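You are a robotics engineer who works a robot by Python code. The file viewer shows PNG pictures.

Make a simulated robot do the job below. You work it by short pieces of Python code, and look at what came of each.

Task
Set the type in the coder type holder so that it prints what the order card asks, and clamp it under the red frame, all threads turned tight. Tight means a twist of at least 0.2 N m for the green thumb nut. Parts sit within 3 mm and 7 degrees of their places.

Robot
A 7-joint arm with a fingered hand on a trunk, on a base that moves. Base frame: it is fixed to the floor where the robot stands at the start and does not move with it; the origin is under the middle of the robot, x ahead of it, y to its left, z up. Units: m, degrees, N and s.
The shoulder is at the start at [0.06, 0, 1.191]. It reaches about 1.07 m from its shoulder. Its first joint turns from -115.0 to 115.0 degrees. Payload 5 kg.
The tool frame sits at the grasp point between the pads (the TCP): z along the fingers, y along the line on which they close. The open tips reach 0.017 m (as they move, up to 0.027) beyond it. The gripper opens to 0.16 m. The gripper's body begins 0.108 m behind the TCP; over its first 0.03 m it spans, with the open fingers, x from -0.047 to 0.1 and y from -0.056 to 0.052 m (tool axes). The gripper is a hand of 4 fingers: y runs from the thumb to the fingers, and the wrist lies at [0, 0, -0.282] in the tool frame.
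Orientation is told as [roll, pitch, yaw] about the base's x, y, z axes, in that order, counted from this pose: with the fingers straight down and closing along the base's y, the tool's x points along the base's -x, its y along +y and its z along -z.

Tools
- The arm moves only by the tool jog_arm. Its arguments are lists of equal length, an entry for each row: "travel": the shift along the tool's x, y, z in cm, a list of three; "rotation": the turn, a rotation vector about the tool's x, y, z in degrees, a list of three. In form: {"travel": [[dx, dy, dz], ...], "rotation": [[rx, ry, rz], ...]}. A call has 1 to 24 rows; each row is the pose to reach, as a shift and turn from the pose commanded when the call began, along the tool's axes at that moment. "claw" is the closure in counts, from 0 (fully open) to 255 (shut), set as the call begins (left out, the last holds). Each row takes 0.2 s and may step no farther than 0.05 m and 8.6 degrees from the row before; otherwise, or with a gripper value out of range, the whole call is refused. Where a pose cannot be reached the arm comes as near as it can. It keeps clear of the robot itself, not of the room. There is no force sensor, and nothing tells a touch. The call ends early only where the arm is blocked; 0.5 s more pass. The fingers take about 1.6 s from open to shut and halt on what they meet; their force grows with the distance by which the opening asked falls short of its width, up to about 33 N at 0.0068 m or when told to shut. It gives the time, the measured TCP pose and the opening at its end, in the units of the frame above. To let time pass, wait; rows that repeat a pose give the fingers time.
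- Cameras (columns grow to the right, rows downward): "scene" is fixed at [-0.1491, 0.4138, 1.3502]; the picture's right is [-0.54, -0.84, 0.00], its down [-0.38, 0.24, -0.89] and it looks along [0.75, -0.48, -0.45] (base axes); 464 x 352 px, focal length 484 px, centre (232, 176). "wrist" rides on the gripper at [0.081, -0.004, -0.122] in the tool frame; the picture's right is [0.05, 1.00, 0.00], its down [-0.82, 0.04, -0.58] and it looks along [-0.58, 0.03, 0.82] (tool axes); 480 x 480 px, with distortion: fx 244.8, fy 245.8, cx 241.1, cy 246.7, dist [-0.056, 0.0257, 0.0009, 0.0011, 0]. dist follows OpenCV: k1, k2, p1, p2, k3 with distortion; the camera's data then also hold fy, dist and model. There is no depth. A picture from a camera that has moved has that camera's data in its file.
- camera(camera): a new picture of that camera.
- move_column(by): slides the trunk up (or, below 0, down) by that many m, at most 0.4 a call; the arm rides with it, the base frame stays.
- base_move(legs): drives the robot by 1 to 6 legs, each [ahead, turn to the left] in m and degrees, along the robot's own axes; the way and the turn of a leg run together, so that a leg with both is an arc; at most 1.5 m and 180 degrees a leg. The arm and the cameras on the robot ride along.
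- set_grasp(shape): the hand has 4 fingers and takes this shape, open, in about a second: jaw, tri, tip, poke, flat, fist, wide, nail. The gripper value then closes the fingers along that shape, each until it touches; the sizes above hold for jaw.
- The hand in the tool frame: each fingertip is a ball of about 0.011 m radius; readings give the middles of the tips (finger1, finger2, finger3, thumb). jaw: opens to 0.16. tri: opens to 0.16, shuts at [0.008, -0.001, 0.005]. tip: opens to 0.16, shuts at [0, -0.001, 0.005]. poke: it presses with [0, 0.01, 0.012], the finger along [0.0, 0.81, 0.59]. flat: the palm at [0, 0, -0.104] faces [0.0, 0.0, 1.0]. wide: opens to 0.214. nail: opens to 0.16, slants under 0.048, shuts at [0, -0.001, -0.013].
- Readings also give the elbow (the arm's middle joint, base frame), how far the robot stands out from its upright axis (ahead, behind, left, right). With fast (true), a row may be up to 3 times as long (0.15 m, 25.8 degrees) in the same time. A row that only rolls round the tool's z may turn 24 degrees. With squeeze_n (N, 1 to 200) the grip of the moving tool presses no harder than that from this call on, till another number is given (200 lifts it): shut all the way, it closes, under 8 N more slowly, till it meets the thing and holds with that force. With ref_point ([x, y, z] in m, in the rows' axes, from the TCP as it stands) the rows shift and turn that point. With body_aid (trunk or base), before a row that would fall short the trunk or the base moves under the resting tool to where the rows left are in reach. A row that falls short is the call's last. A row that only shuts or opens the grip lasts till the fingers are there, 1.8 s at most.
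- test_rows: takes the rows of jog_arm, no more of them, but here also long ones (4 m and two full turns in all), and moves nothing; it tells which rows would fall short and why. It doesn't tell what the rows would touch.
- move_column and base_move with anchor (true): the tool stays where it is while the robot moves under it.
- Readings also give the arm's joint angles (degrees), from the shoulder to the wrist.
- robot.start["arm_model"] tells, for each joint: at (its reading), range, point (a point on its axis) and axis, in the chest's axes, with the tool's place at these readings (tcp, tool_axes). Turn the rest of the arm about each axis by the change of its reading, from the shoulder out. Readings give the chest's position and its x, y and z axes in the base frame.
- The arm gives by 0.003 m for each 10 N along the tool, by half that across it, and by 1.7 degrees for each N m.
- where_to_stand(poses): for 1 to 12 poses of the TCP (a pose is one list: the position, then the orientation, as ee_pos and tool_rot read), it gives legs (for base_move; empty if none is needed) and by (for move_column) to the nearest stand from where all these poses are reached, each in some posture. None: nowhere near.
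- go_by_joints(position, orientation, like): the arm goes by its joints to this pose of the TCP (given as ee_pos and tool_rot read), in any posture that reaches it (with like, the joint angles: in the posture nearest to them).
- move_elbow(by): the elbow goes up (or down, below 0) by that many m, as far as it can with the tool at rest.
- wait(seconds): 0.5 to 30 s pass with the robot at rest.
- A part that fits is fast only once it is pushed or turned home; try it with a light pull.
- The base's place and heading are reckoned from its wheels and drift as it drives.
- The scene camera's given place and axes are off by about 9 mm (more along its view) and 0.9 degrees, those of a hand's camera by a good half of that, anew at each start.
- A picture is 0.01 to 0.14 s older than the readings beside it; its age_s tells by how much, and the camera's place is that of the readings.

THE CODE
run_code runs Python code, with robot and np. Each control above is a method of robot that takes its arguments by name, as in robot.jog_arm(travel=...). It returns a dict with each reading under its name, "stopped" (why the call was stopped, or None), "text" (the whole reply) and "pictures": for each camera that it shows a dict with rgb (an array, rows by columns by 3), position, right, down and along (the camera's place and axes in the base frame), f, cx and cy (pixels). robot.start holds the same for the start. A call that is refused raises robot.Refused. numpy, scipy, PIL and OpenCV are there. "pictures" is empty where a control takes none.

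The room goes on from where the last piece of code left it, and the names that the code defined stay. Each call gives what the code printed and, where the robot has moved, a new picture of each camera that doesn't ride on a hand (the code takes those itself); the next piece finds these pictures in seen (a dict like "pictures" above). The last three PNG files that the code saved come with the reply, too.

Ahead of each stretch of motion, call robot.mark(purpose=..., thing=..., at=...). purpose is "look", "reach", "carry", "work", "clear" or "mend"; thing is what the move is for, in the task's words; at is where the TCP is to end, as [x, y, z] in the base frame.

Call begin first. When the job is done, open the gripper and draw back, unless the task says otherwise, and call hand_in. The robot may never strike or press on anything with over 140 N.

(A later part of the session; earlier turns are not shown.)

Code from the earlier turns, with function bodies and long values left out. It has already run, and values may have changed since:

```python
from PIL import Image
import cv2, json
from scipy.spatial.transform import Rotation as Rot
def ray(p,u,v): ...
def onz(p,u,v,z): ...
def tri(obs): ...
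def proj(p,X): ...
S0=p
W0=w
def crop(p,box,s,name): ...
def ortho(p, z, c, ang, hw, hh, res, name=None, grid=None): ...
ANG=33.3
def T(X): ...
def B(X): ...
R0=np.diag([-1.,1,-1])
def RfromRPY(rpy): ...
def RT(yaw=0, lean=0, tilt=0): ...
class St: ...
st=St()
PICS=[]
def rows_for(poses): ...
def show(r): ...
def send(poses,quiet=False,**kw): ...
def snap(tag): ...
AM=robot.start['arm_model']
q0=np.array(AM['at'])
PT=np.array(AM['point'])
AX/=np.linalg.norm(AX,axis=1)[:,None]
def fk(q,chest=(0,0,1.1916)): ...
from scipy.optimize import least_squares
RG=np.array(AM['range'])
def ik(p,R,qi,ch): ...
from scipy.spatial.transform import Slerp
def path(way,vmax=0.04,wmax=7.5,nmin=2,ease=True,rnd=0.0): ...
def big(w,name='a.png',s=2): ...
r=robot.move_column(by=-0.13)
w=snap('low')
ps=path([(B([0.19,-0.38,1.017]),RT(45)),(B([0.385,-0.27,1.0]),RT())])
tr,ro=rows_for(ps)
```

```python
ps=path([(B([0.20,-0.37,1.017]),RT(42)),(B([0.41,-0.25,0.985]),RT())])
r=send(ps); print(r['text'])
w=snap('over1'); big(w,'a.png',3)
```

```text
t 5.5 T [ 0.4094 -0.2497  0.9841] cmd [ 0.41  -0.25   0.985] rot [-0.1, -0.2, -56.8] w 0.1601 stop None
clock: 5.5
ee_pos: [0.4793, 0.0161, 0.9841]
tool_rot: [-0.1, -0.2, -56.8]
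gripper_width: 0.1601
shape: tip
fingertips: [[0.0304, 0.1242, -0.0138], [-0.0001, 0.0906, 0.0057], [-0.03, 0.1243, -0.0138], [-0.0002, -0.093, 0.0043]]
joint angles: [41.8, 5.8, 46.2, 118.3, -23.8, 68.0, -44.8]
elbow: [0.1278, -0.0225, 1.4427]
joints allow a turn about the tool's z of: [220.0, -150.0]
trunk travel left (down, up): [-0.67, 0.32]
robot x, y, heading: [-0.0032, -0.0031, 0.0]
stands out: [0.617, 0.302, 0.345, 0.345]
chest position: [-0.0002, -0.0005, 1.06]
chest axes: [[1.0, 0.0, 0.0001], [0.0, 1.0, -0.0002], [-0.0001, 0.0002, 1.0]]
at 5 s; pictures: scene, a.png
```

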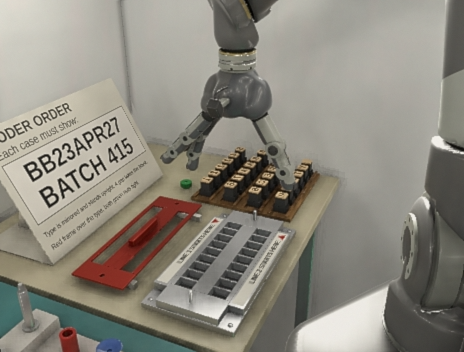

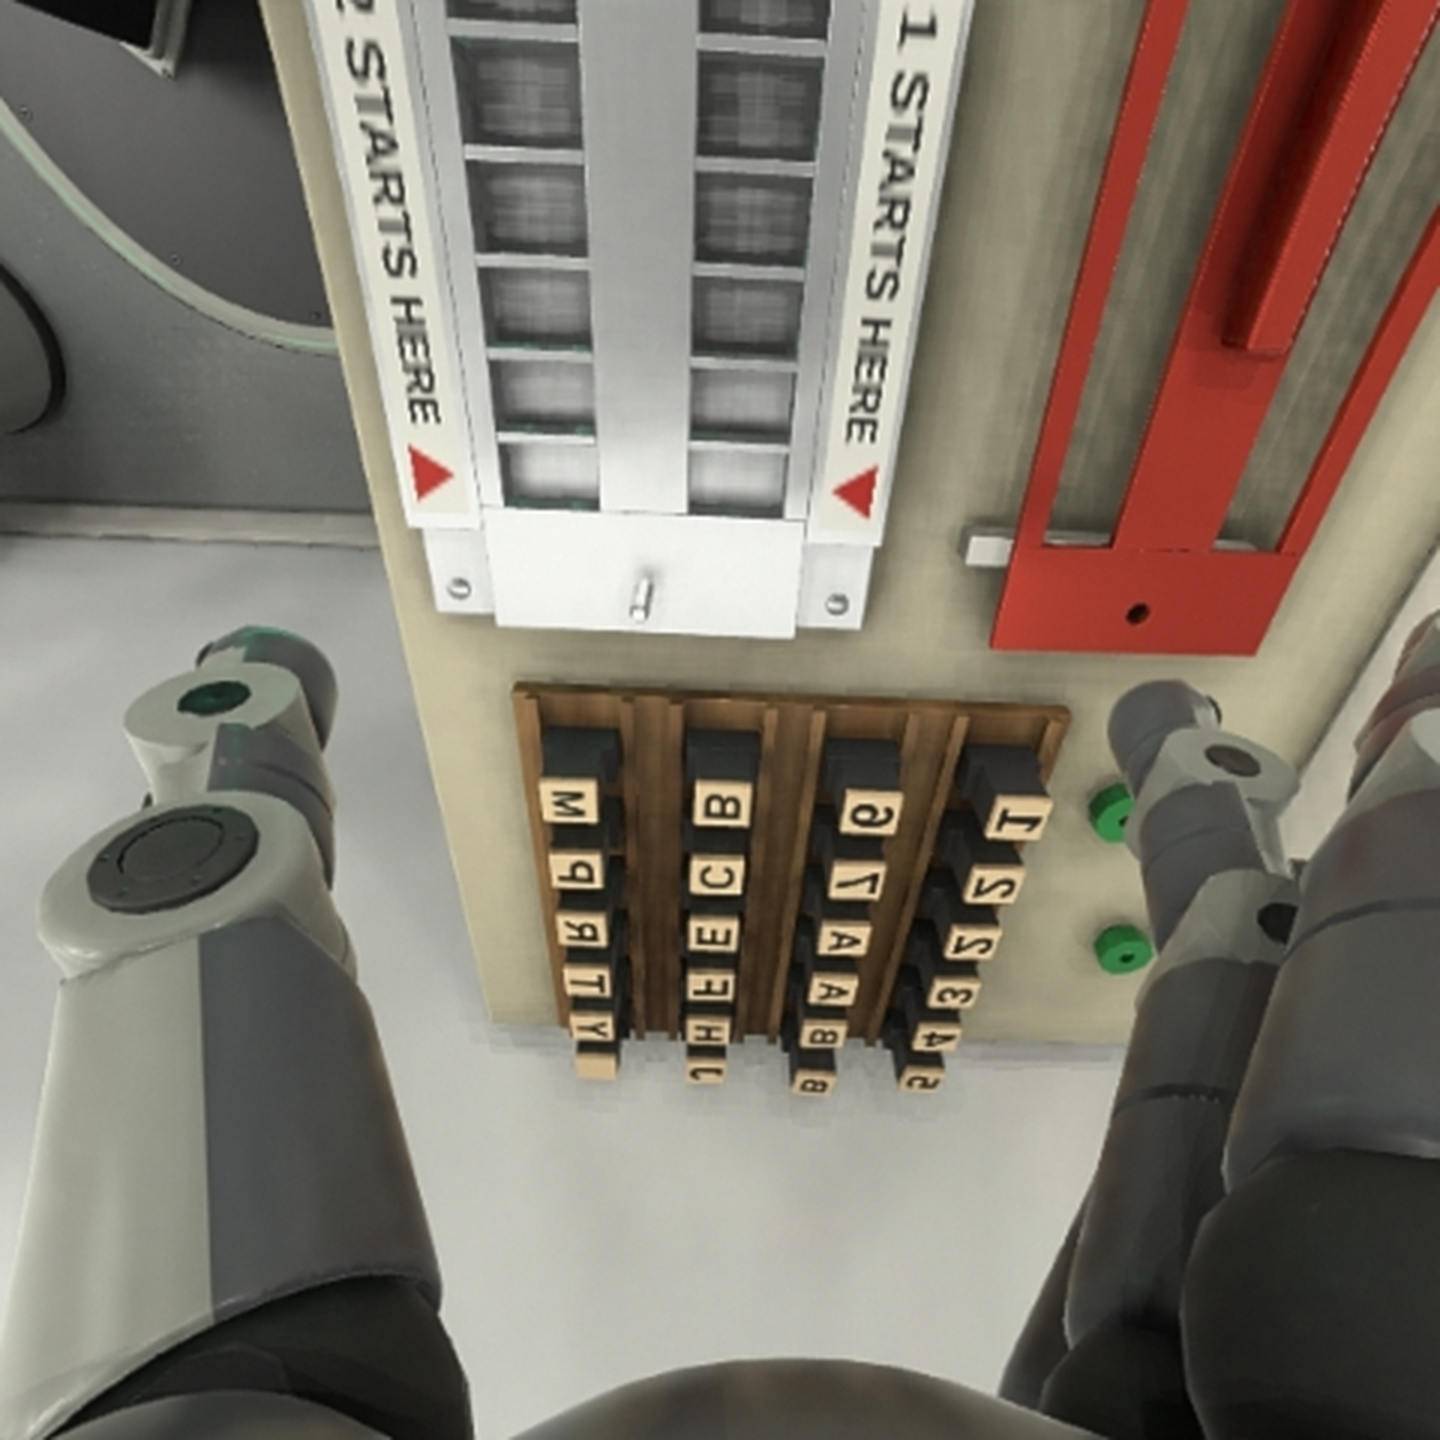

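```python
def orthoT(p,z,cf,cl,hw,hh,res,name=None): return ortho(p,z,B([cf,cl,0]),ANG,hw,hh,res,name)
orthoT(PICS[3],0.91,0.425,-0.425,0.12,0.11,0.0002,'a.png')
orthoT(PICS[3],0.89,0.37,-0.21,0.1,0.09,0.0002,'b.png')
crop(PICS[3],(165,220,365,375),7,'c.png')
```

```text
at 5 s; pictures: a.png, b.png, c.png
```

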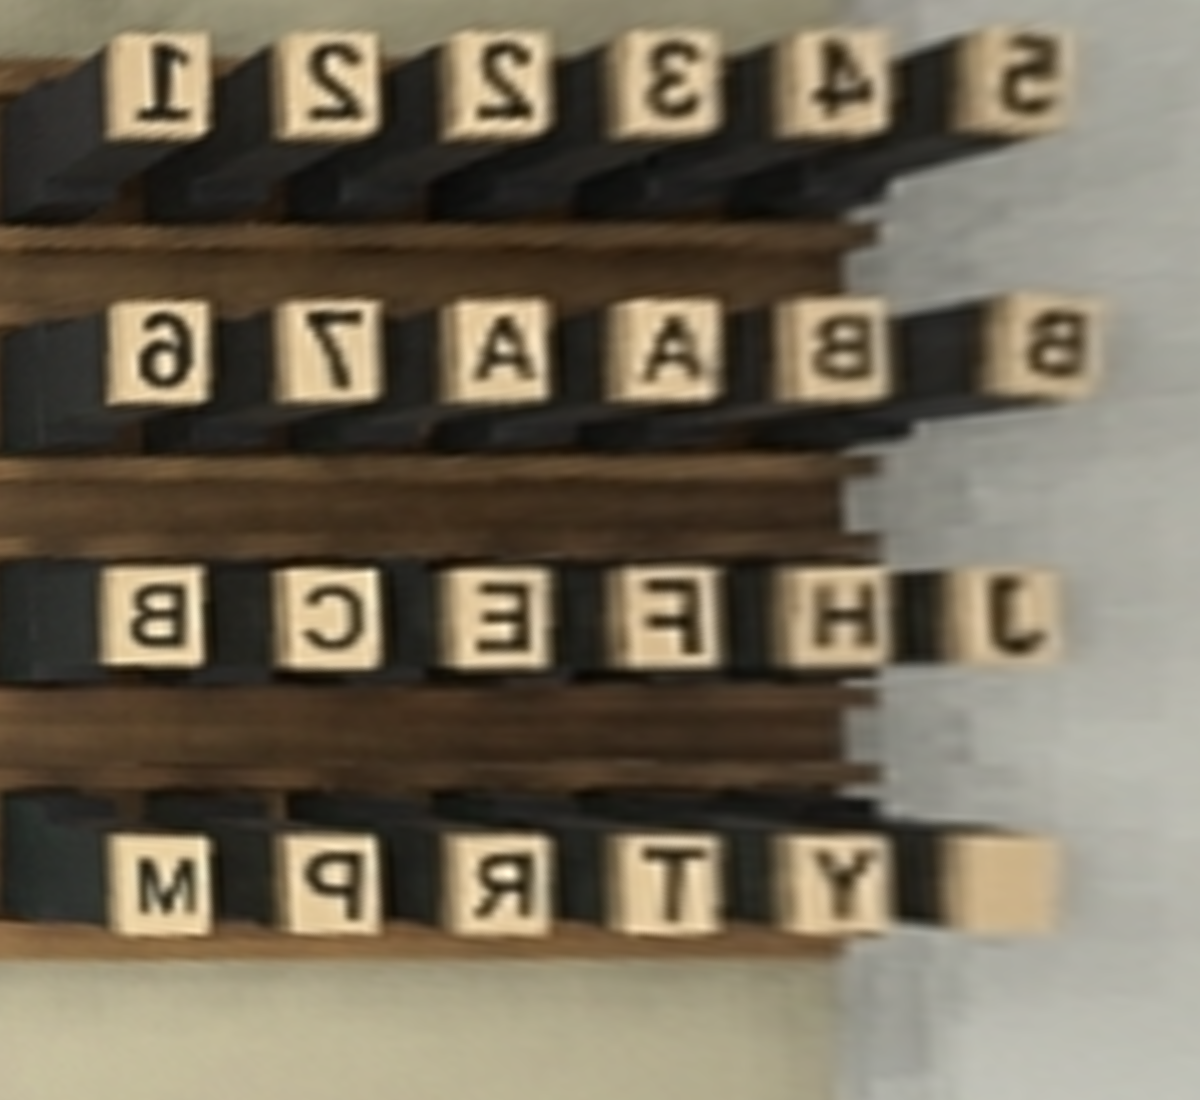

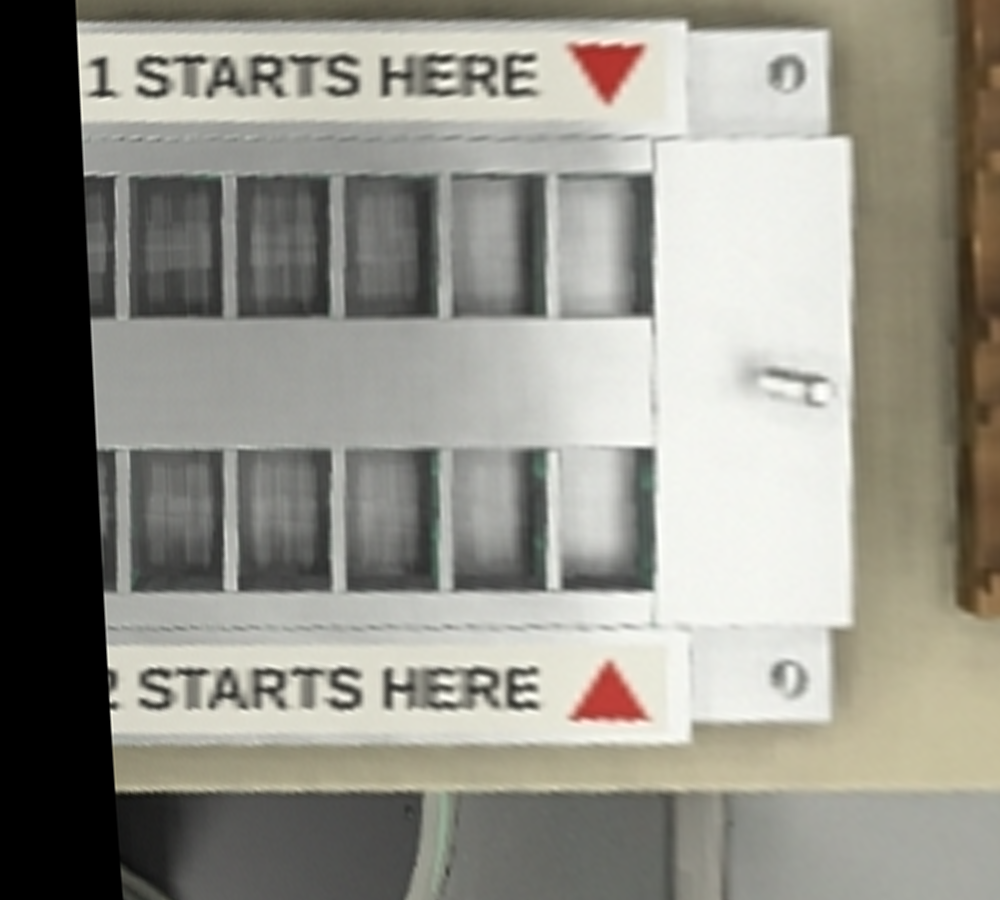

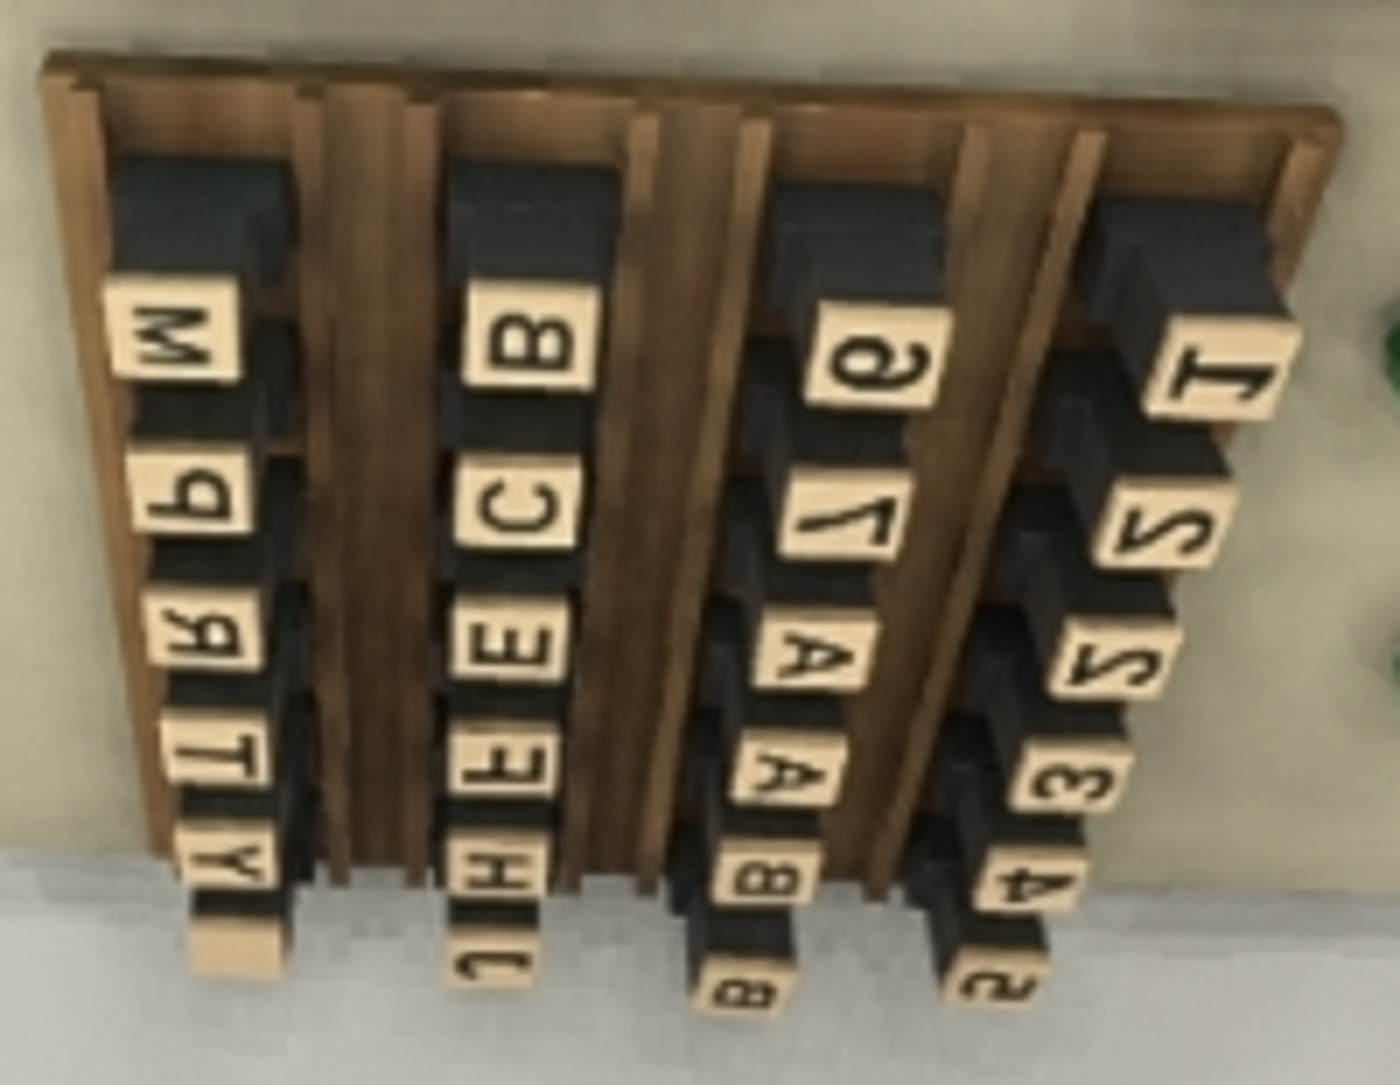

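```python
RACK=["122345","67AABB","BCEFHJ","MPRTY_"]
def o2T(c,hw,hh,res,u,v): return np.array([c[0]+hh-(v+.5)*res,c[1]+hw-(u+.5)*res])
ims=[orthoT(PICS[i],0.91,0.425,-0.425,0.13,0.12,0.0004) for i in (1,2,3)]+[orthoT(S0,0.91,0.425,-0.425,0.13,0.12,0.0004)]
Image.fromarray(np.vstack([np.hstack(ims[:2]),np.hstack(ims[2:])])).save('a.png')
ims=[orthoT(PICS[i],0.89,0.37,-0.16,0.16,0.08,0.0003) for i in (1,3)]+[orthoT(S0,0.89,0.37,-0.16,0.16,0.08,0.0003)]
Image.fromarray(np.vstack(ims)).save('b.png')
```

```text
at 5 s; pictures: a.png, b.png
```

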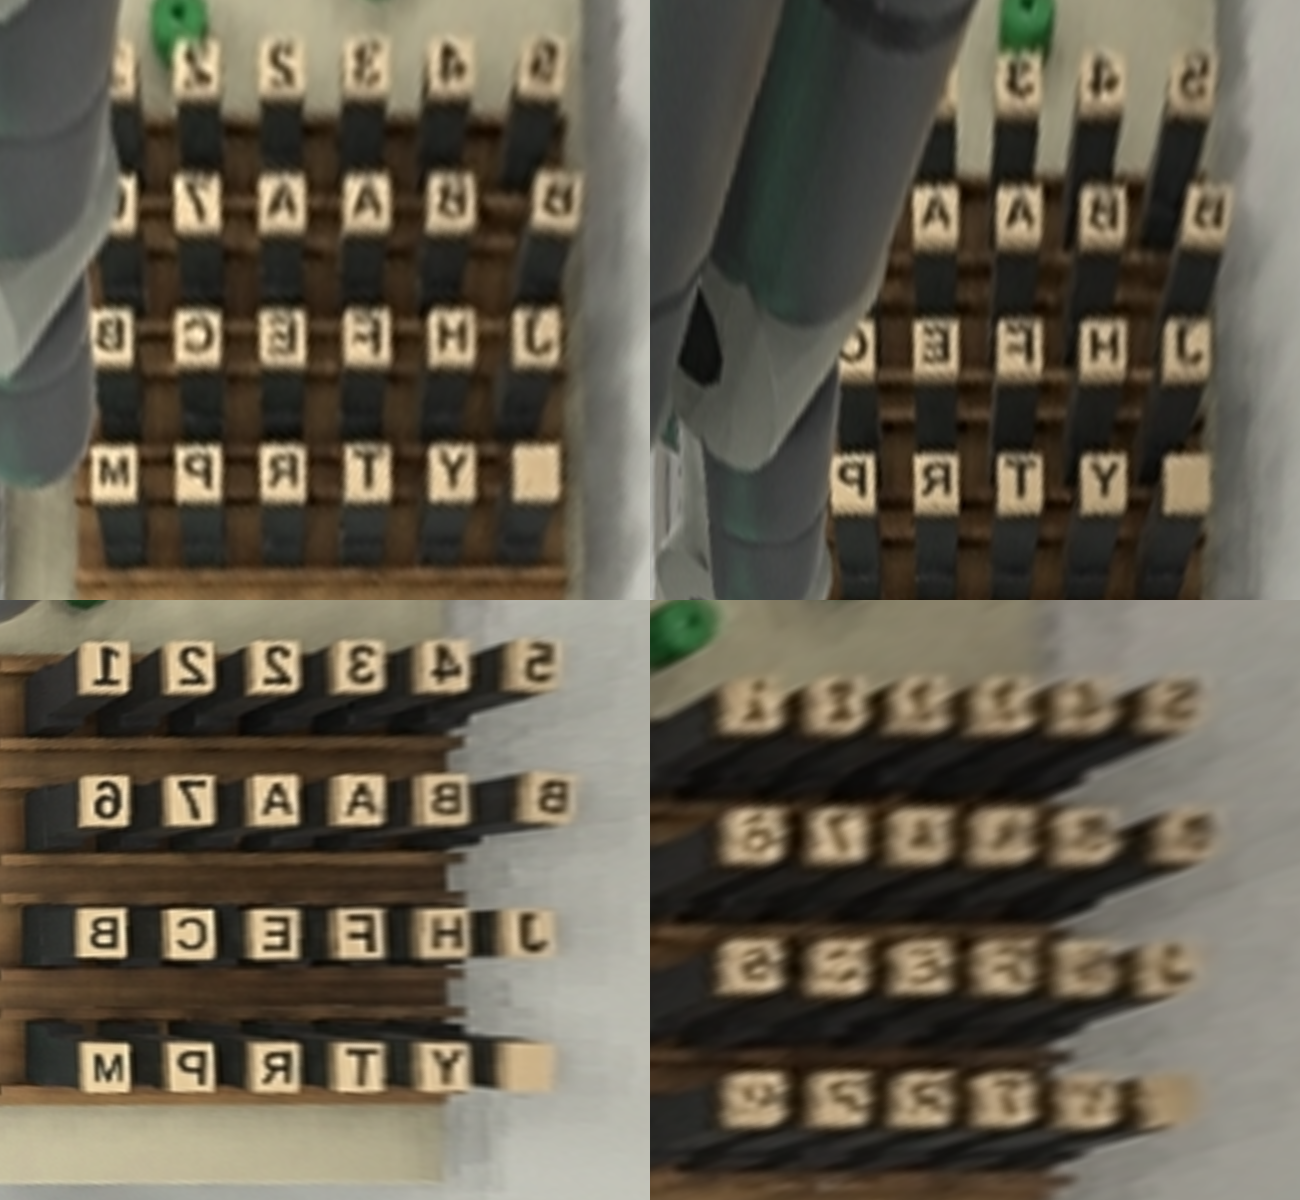

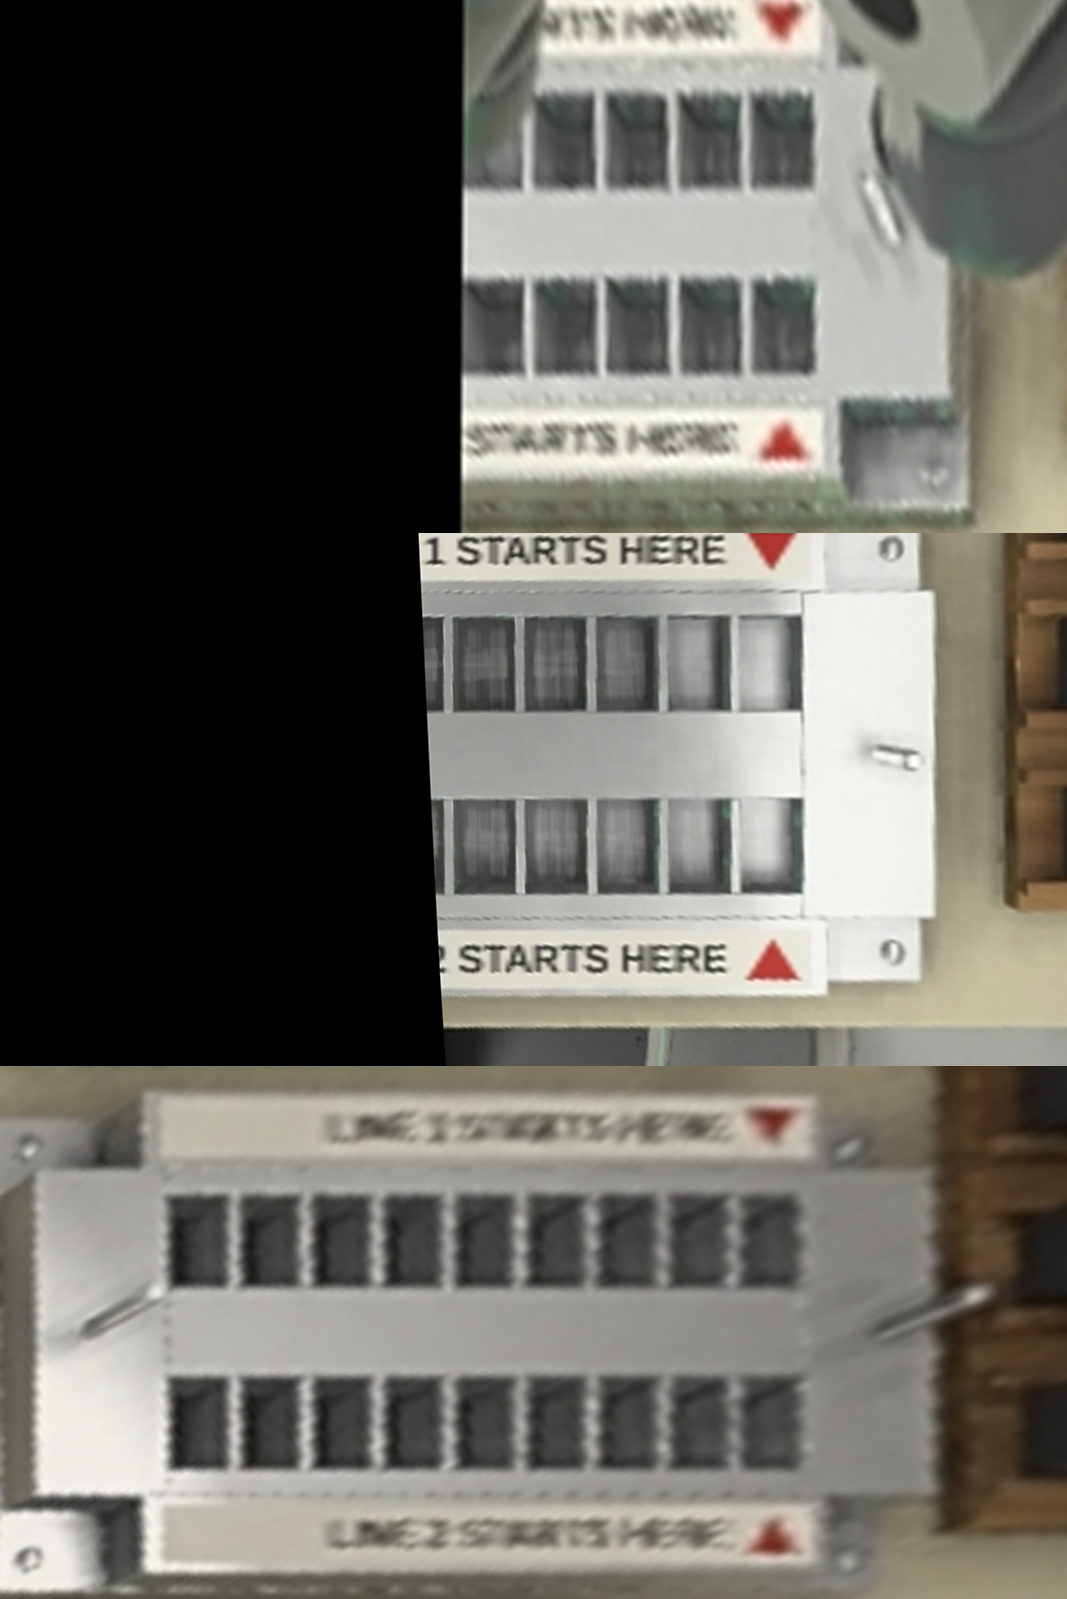

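```python
from scipy.ndimage import gaussian_filter, map_coordinates
def camR(p): 
    M=np.array([p['right'],p['down'],p['along']],float).T; u,_,vt=np.linalg.svd(M); return u@vt
CAL={'w':np.zeros(6),'s':np.zeros(6)}
def corr(p,d=None,e=None):
    if d is None: d=CAL['w' if 'dist' in p else 's']
    R=camR(p);q=dict(p);pos=np.array(p['position'])+R@d[:3];R=R@Rot.from_rotvec(d[3:]).as_matrix()
    if e is None: e=p.get('e')
    if e is not None:
        pos=pos+e[:3];R=Rot.from_rotvec(e[3:]).as_matrix()@R
    q.update(position=pos,right=R[:,0],down=R[:,1],along=R[:,2]);return q
def gray(p):
    if 'g' not in p: p['g']=p['rgb'].astype(np.float32).mean(2)
    return p['g']
def patch(p,c,hf,hl,res=0.0002,img=None):
    F,L=np.meshgrid(np.arange(hf,-hf-1e-9,-res),np.arange(hl,-hl-1e-9,-res),indexing='ij')
    X=B(np.stack([c[0]+F,c[1]+L,np.full_like(F,c[2])],-1))
    uv=proj(p,X.reshape(-1,3)).reshape(F.shape+(2,)).astype(np.float32)
    return cv2.remap(gray(p) if img is None else img,uv[...,0],uv[...,1],cv2.INTER_CUBIC,borderMode=cv2.BORDER_REPLICATE)
def match(tpl,p,c,hf,hl,srch,res=0.0002,img=None):
    im=patch(p,c,hf+srch,hl+srch,res,img)
    m=cv2.matchTemplate(im,tpl.astype(np.float32),cv2.TM_CCOEFF_NORMED)
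    i,j=np.unravel_index(m.argmax(),m.shape);sc=m[i,j];di=dj=0
    if 0<i<m.shape[0]-1 and 0<j<m.shape[1]-1:
        di=.5*(m[i-1,j]-m[i+1,j])/(m[i-1,j]-2*m[i,j]+m[i+1,j]);dj=.5*(m[i,j-1]-m[i,j+1])/(m[i,j-1]-2*m[i,j]+m[i,j+1])
    else: sc=0
    X=np.array([c[0]-(i+di-(m.shape[0]-1)/2)*res,c[1]-(j+dj-(m.shape[1]-1)/2)*res,c[2]])
    return X,float(sc)
# approximate face centres in view 3 (uncorrected, z=.91)
PTS={};OBS={}
for i,v in enumerate([84,349,616,885]):
    for j,u in enumerate([165,333,502,672,843,1015]):
        uu=u+{(0,5):12,(1,5):42}.get((i,j),0)
        PTS[('t',i,j)]=np.r_[o2T((0.425,-0.425),0.12,0.11,0.0002,uu,v),0.91]
TPL={}
for k,c in PTS.items():
    if k==('t',3,5): continue
    TPL[k]=patch(PICS[3],c,0.0084,0.0070)
    OBS[(3,k)]=proj(PICS[3],B(c))[0]
    for n,off in ((1,(-0.001,-0.003,0)),(2,(-0.004,-0.004,0))):
        X,sc=match(gaussian_filter(TPL[k],2.5),PICS[n],c+off,0.0084,0.0070,0.004)
        print(n,k,((X-c)*1000).round(1),round(sc,2),end=' | ')
        if sc>0.7 and not(n==1 and k[2]==0 and k[1]<3) and not (n==2 and (k[2]<2 or k==('t',0,2))): OBS[(n,k)]=proj(PICS[n],B(X))[0]
    print()
```

```text
1 ('t', 0, 0) [ 0.6 -0.5  0. ] 0.42 | 2 ('t', 0, 0) [-5.7 -5.6  0. ] 0.47 | 
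1 ('t', 0, 1) [ 0.  -2.1  0. ] 0.79 | 2 ('t', 0, 1) [0. 0. 0.] 0.0 | 
1 ('t', 0, 2) [-0.  -1.9  0. ] 0.85 | 2 ('t', 0, 2) [-5.3 -3.5  0. ] 0.2 | 
1 ('t', 0, 3) [ 0.2 -2.2  0. ] 0.84 | 2 ('t', 0, 3) [-5.1 -3.1  0. ] 0.82 | 
1 ('t', 0, 4) [ 0.3 -2.1  0. ] 0.94 | 2 ('t', 0, 4) [-5.  -2.6  0. ] 0.92 | 
1 ('t', 0, 5) [ 0.5 -1.9  0. ] 0.78 | 2 ('t', 0, 5) [-5.9 -2.   0. ] 0.78 | 
1 ('t', 1, 0) [-0.3 -1.7  0. ] 0.53 | 2 ('t', 1, 0) [-8. -8.  0.] 0.0 | 
1 ('t', 1, 1) [-0.6 -2.3  0. ] 0.92 | 2 ('t', 1, 1) [-8. -8.  0.] 0.0 | 
1 ('t', 1, 2) [-0.6 -2.2  0. ] 0.91 | 2 ('t', 1, 2) [-5.  -3.5  0. ] 0.92 | 
1 ('t', 1, 3) [-0.6 -2.3  0. ] 0.92 | 2 ('t', 1, 3) [-5.2 -3.3  0. ] 0.91 | 
1 ('t', 1, 4) [-0.5 -2.1  0. ] 0.83 | 2 ('t', 1, 4) [-5.4 -2.8  0. ] 0.82 | 
1 ('t', 1, 5) [-0.7 -2.1  0. ] 0.86 | 2 ('t', 1, 5) [-5.9 -2.3  0. ] 0.83 | 
1 ('t', 2, 0) [-0.7 -2.3  0. ] 0.88 | 2 ('t', 2, 0) [-8.  0.  0.] 0.0 | 
1 ('t', 2, 1) [-0.8 -2.5  0. ] 0.9 | 2 ('t', 2, 1) [-4.4 -4.   0. ] 0.69 | 
1 ('t', 2, 2) [-0.9 -2.4  0. ] 0.82 | 2 ('t', 2, 2) [-4.7 -3.7  0. ] 0.87 | 
1 ('t', 2, 3) [-0.7 -2.4  0. ] 0.9 | 2 ('t', 2, 3) [-4.8 -3.6  0. ] 0.9 | 
1 ('t', 2, 4) [-0.7 -2.   0. ] 0.91 | 2 ('t', 2, 4) [-5.1 -2.8  0. ] 0.88 | 
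1 ('t', 2, 5) [-1.  -1.9  0. ] 0.93 | 2 ('t', 2, 5) [-5.  -2.4  0. ] 0.93 | 
1 ('t', 3, 0) [-1.2 -2.3  0. ] 0.96 | 2 ('t', 3, 0) [-5.6  0.   0. ] 0.0 | 
1 ('t', 3, 1) [-1.3 -2.4  0. ] 0.94 | 2 ('t', 3, 1) [-4.6 -4.1  0. ] 0.95 | 
1 ('t', 3, 2) [-1.3 -2.3  0. ] 0.94 | 2 ('t', 3, 2) [-4.8 -3.7  0. ] 0.95 | 
1 ('t', 3, 3) [-1.1 -2.7  0. ] 0.94 | 2 ('t', 3, 3) [-4.9 -3.6  0. ] 0.94 | 
1 ('t', 3, 4) [-1.4 -2.7  0. ] 0.96 | 2 ('t', 3, 4) [-4.9 -3.3  0. ] 0.95 |
at 5 s; pictures: none, as the robot has not moved
```

```python
ps=path([(B([0.411,-0.338,0.95]),RT())],vmax=0.02)
r=send(ps,claw=204); print(r['text'])
w=snap('overB'); big(w,'a.png',3)
s=robot.camera(camera='scene')['pictures']['scene']; crop(s,(170,60,330,230),6,'b.png')
```

```text
t 7.1 T [ 0.41   -0.338   0.9501] cmd [ 0.411 -0.338  0.95 ] rot [0.0, -0.1, -56.7] w 0.0779 stop None
clock: 7.1
ee_pos: [0.5282, -0.0574, 0.9501]
tool_rot: [0.0, -0.1, -56.7]
gripper_width: 0.0779
shape: tip
fingertips: [[0.0304, 0.1242, -0.0138], [0.0004, 0.0395, 0.0056], [-0.03, 0.1243, -0.0138], [0.0003, -0.0582, 0.0048]]
joint angles: [42.3, 17.1, 40.6, 111.9, -31.2, 65.4, -46.4]
elbow: [0.183, -0.0772, 1.4197]
joints allow a turn about the tool's z of: [230.0, -140.0]
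trunk travel left (down, up): [-0.67, 0.32]
robot x, y, heading: [-0.0032, -0.0031, 0.0]
stands out: [0.667, 0.302, 0.345, 0.345]
chest position: [0.0, -0.0007, 1.06]
chest axes: [[1.0, 0.0, -0.0001], [0.0, 1.0, 0.0], [0.0001, 0.0, 1.0]]
at 8 s; pictures: scene, a.png, b.png
```

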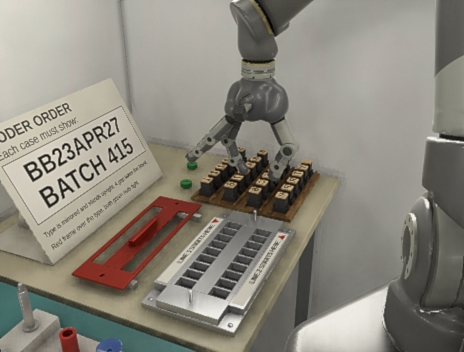

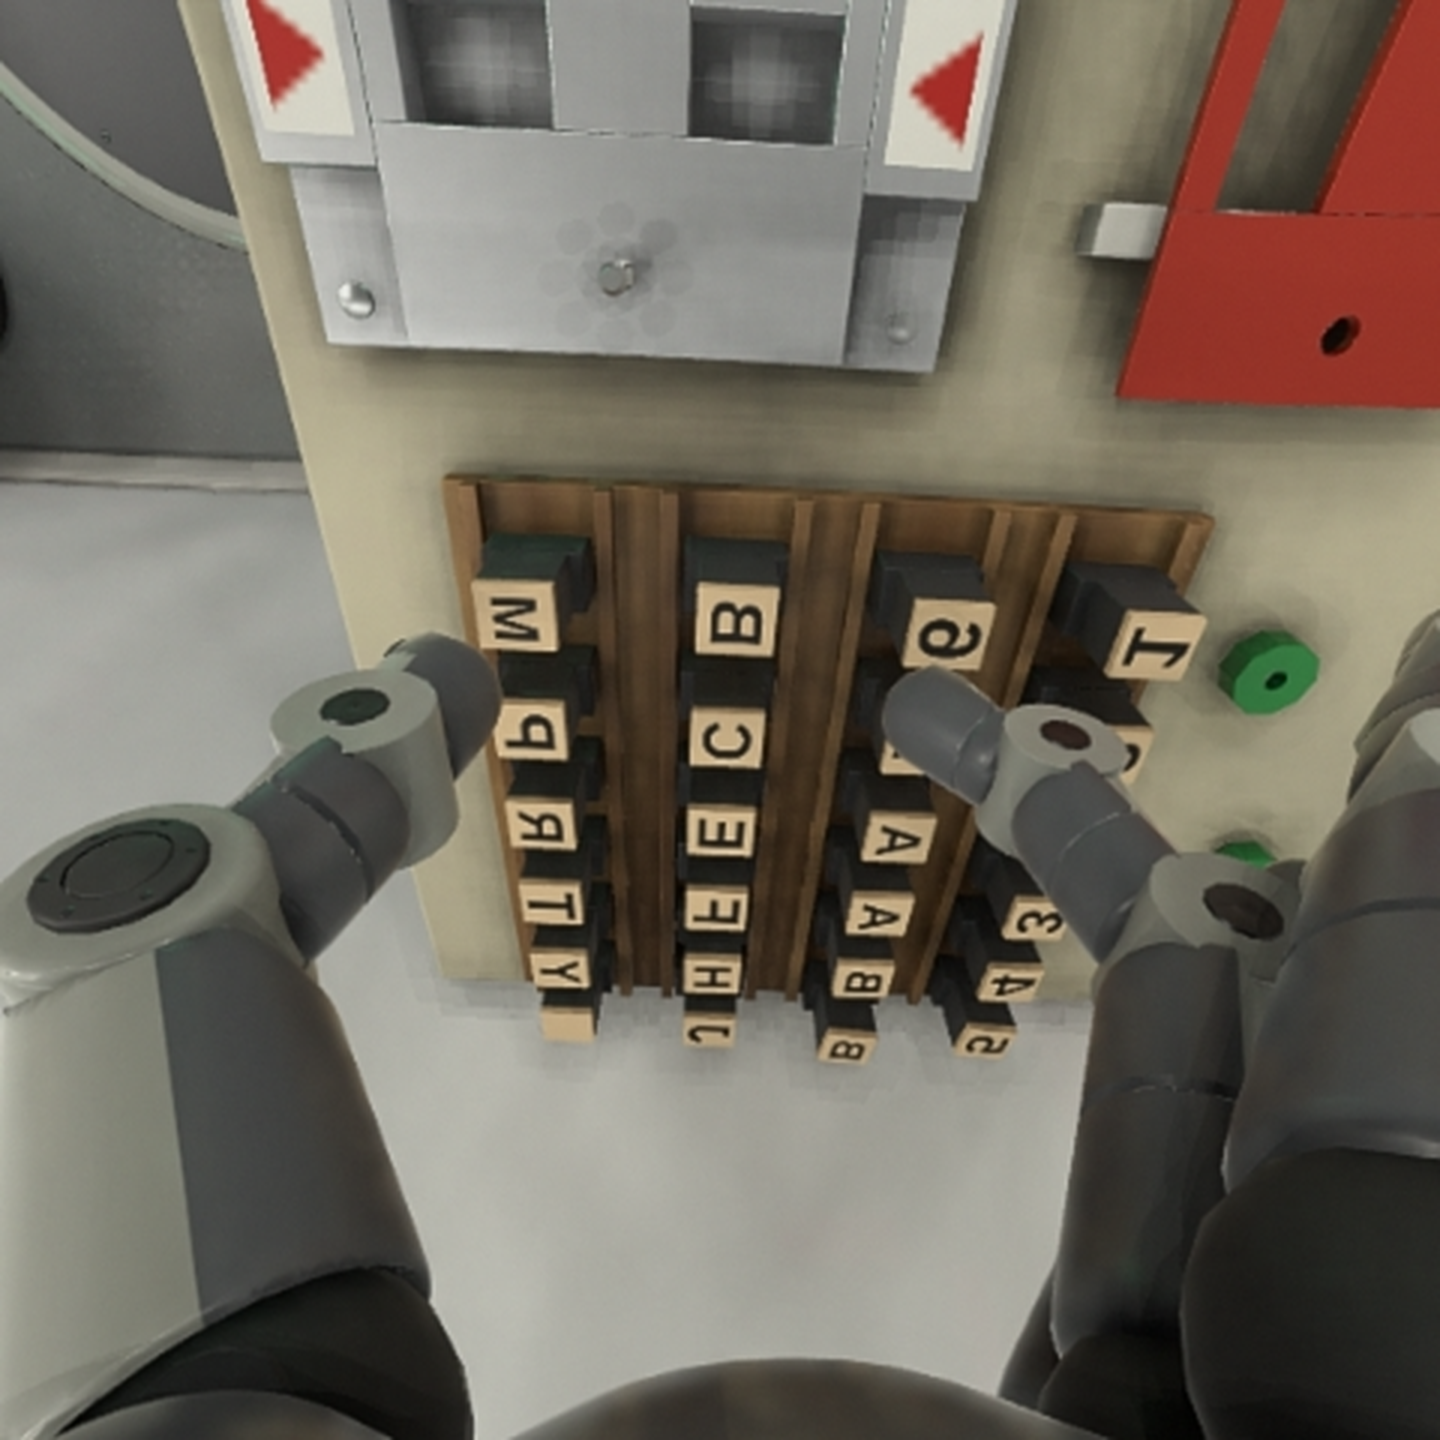

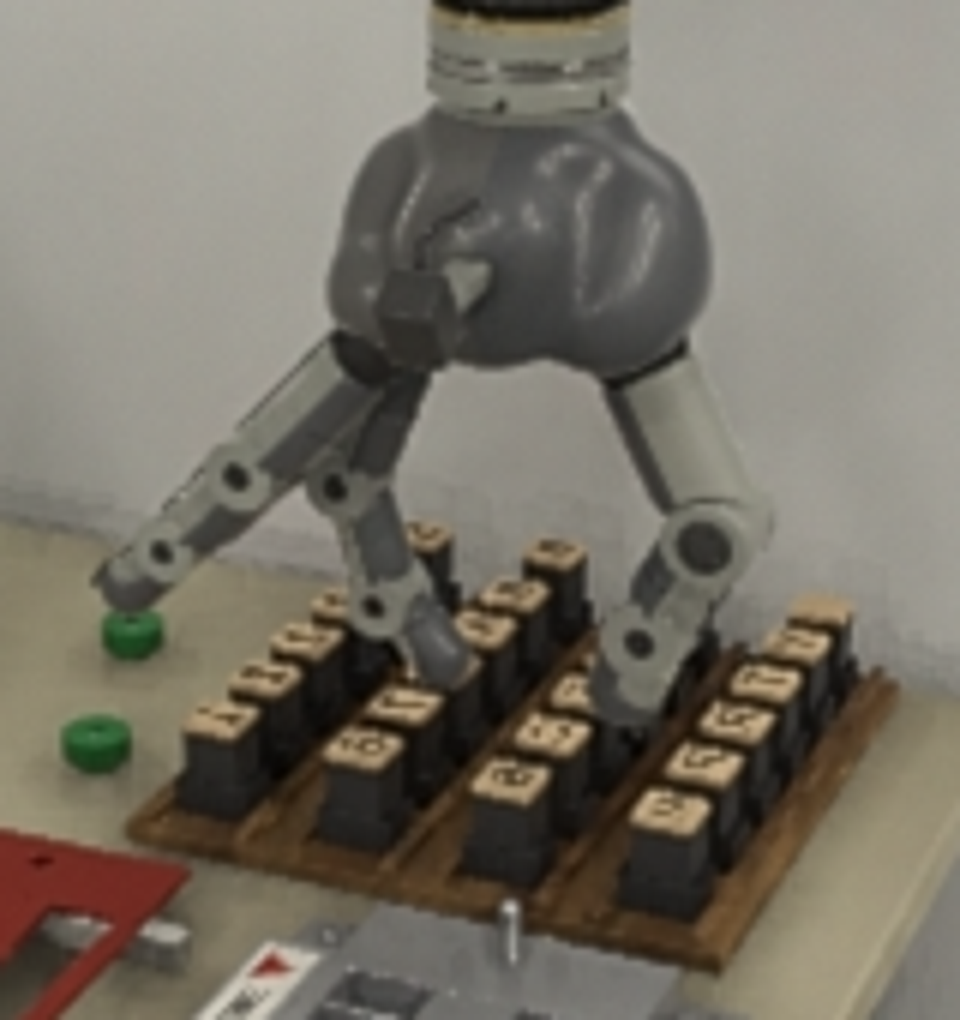

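```python
r=robot.camera(camera='wrist'); print(r.keys(), r['text'])
w=snap('overB2'); big(w,'a.png',3)
s=robot.camera(camera='scene')['pictures']['scene']; crop(s,(190,80,320,210),8,'b.png')
tr,ro=rows_for([(st.p,st.R)]); t=robot.test_rows(travel=tr,rotation=ro); print(t)
```

```text
dict_keys(['stopped', 'text', 'taken', 'pictures']) taken
{'stopped': None, 'text': 'every row is in reach\nfingertips at the last pose, as now bent (base frame): [[0.616, 0.036, 0.964], [0.551, -0.042, 0.944], [0.649, -0.014, 0.964], [0.5, -0.076, 0.946]]', 'every row is in reach': '', 'fingertips at the last pose, as now bent (base frame)': [[0.616, 0.036, 0.964], [0.551, -0.042, 0.944], [0.649, -0.014, 0.964], [0.5, -0.076, 0.946]], 'pictures': {}}
at 8 s; pictures: scene, a.png, b.png
```

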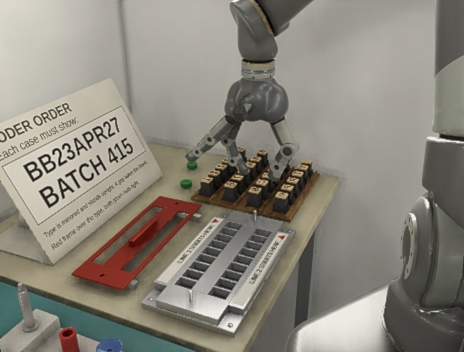

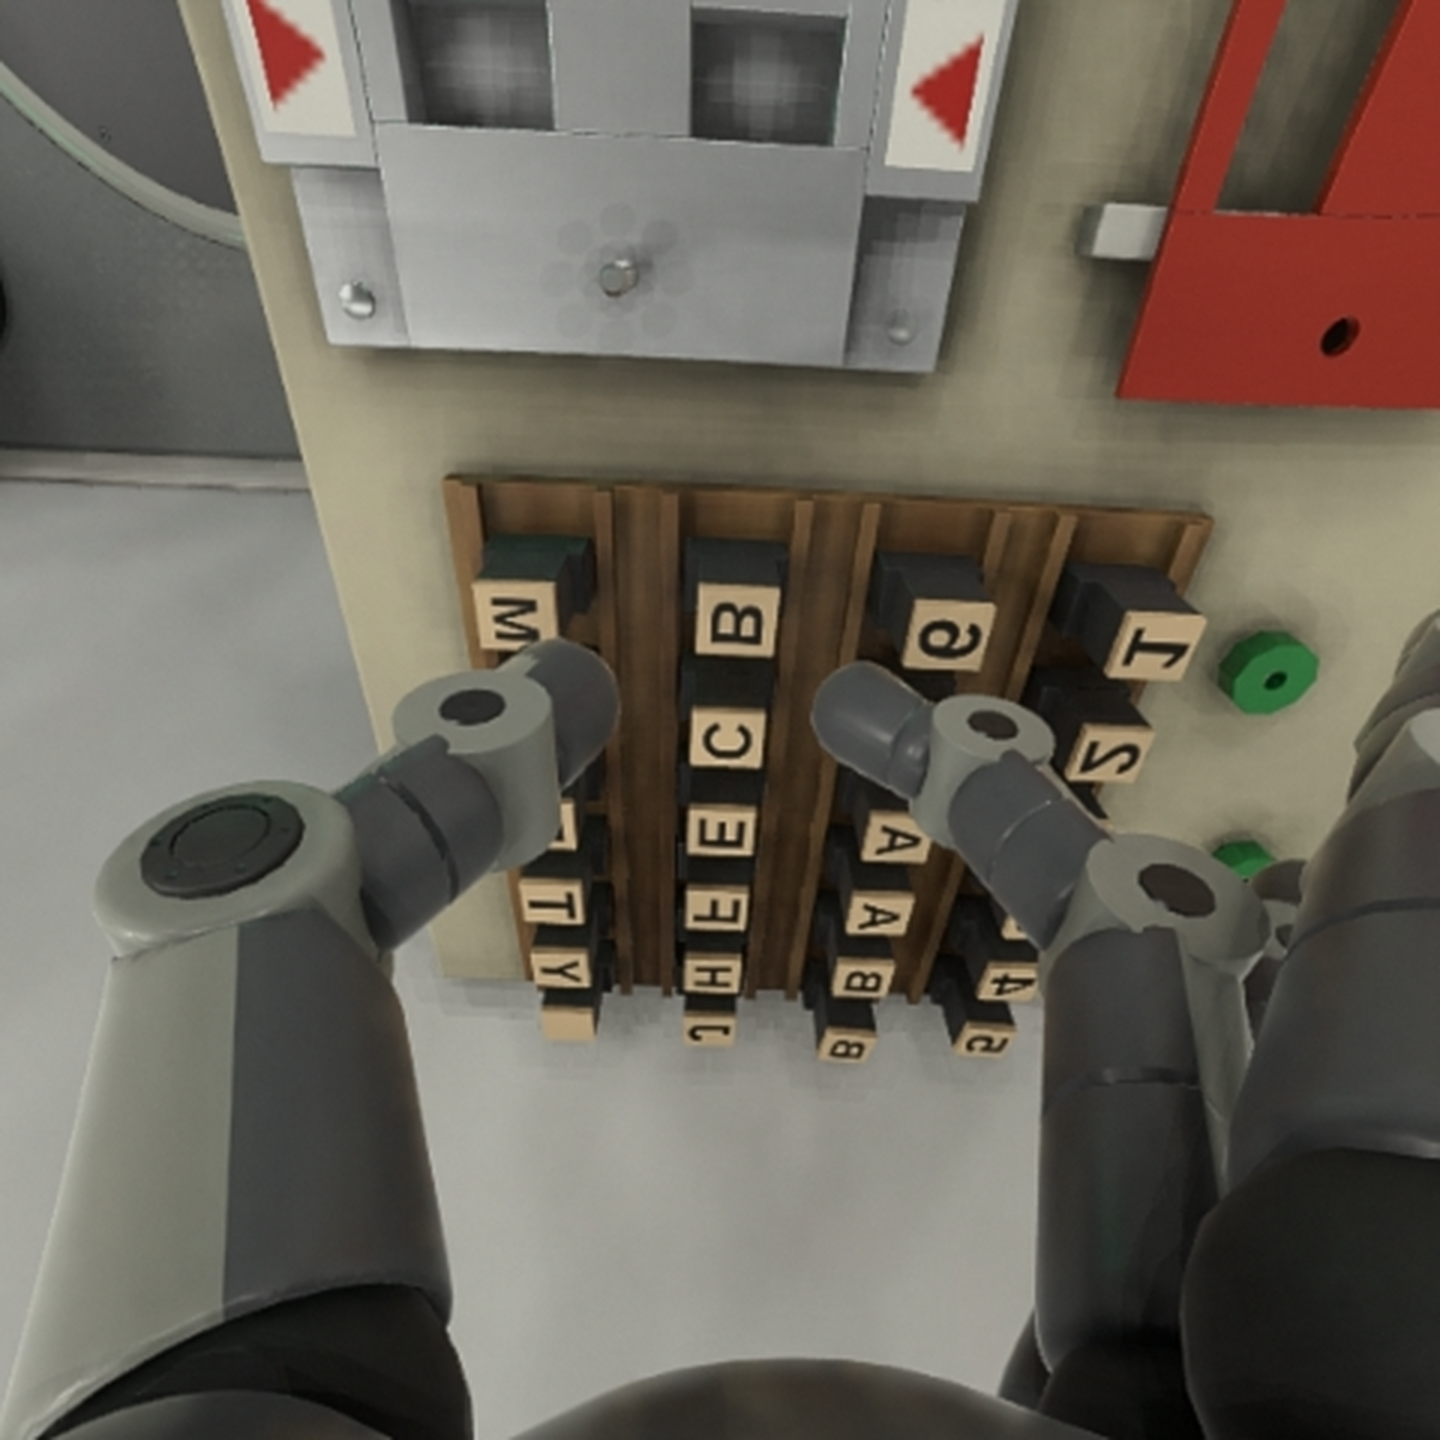

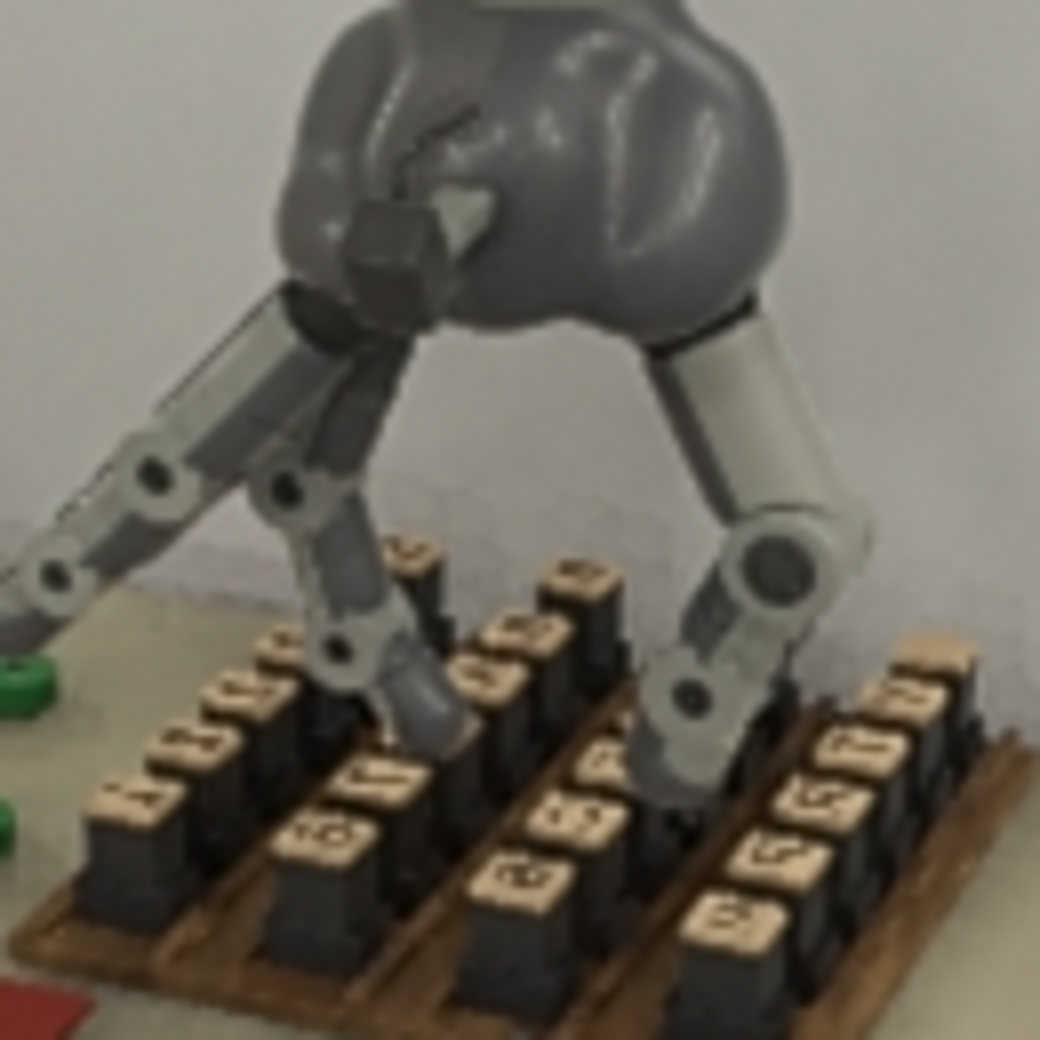

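```python
for k in TPL:
    c=PTS[k];X,sc=match(TPL[k],PICS[5],c,0.0084,0.0070,0.004);X4,sc4=match(TPL[k],PICS[4],c,0.0084,0.0070,0.004)
    print(k,((X-c)*1000).round(1),round(sc,2),((X4-c)*1000).round(1),round(sc4,2))
    if sc>0.88: OBS[(5,k)]=proj(PICS[5],B(X))[0]
    elif sc4>0.9: OBS[(5,k)]=proj(PICS[4],B(X4))[0]+[0.2,0]
def redcent(p,c,h=0.013):
    a=p['rgb'].astype(np.float32);red=a[...,0]-.5*(a[...,1]+a[...,2])
    im=patch(p,c,h,h,0.0002,red);im=np.clip(im-0.25*im.max(),0,0.5*im.max())
    i,j=np.indices(im.shape);return np.array([c[0]+h-(im*i).sum()/im.sum()*.0002,c[1]+h-(im*j).sum()/im.sum()*.0002,c[2]])
PTS['tri1']=np.array([0.446,-0.232,0.89]);PTS['tri2']=np.array([0.321,-0.232,0.89])
for k in ('tri1','tri2'):
    for n in (1,3,5,'s'):
        if n==5 and k=='tri2': continue
        p=S0 if n=='s' else PICS[n];X=redcent(p,PTS[k]+([-0.013,0,0] if n=='s' else 0));print(k,n,X);OBS[(n,k)]=proj(p,B(X))[0]
crop(PICS[5],(70,0,350,140),5,'a.png');crop(PICS[3],(120,120,320,225),7,'b.png')
```

```text
('t', 0, 0) [ 1.8 -0.   0. ] 0.97 [ 1.8 -0.1  0. ] 0.96
('t', 0, 1) [1.7 0.1 0. ] 0.98 [2.  0.1 0. ] 0.35
('t', 0, 2) [1. 4. 0.] 0.0 [-1.2  4.   0. ] 0.0
('t', 0, 3) [2.1 0.6 0. ] 0.29 [ 1.6 -0.1  0. ] 0.9
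('t', 0, 4) [1.7 0.2 0. ] 0.93 [1.8 0.1 0. ] 0.92
('t', 0, 5) [1.5 0.4 0. ] 0.96 [1.5 0.1 0. ] 0.95
('t', 1, 0) [ 1.8 -0.1  0. ] 0.97 [ 1.7 -0.2  0. ] 0.97
('t', 1, 1) [-3.5  0.7  0. ] 0.2 [ 0.8 -1.2  0. ] 0.24
('t', 1, 2) [1.6 0.  0. ] 0.93 [ 1.6 -0.1  0. ] 0.94
('t', 1, 3) [1.6 0.  0. ] 0.93 [ 1.5 -0.3  0. ] 0.94
('t', 1, 4) [1.7 0.1 0. ] 0.95 [ 1.6 -0.3  0. ] 0.95
('t', 1, 5) [1.6 0.3 0. ] 0.92 [ 1.5 -0.2  0. ] 0.92
('t', 2, 0) [ 1.8 -0.1  0. ] 0.96 [ 1.6 -0.2  0. ] 0.96
('t', 2, 1) [ 1.7 -0.1  0. ] 0.97 [ 1.6 -0.2  0. ] 0.97
('t', 2, 2) [ 1.6 -0.1  0. ] 0.96 [ 1.5 -0.3  0. ] 0.96
('t', 2, 3) [1.7 0.  0. ] 0.97 [ 1.6 -0.3  0. ] 0.97
('t', 2, 4) [1.7 0.5 0. ] 0.94 [1.6 0.3 0. ] 0.95
('t', 2, 5) [1.5 0.5 0. ] 0.93 [ 1.3 -0.   0. ] 0.95
('t', 3, 0) [ 1.7 -0.   0. ] 0.88 [ 1.5 -0.1  0. ] 0.91
('t', 3, 1) [-0.8 -4.   0. ] 0.0 [ 1.6 -0.2  0. ] 0.94
('t', 3, 2) [1.8 0.2 0. ] 0.32 [ 1.4 -0.1  0. ] 0.96
('t', 3, 3) [1.6 0.  0. ] 0.95 [ 1.4 -0.2  0. ] 0.96
('t', 3, 4) [1.3 0.  0. ] 0.94 [ 1.2 -0.3  0. ] 0.92
tri1 1 [ 0.4447 -0.2342  0.89  ]
tri1 3 [ 0.4468 -0.2314  0.89  ]
tri1 5 [ 0.4486 -0.2323  0.89  ]
tri1 s [ 0.4333 -0.2318  0.89  ]
tri2 1 [ 0.3164 -0.2351  0.89  ]
tri2 3 [ 0.3201 -0.2319  0.89  ]
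tri2 s [ 0.3077 -0.232   0.89  ]
at 8 s; pictures: a.png, b.png
```

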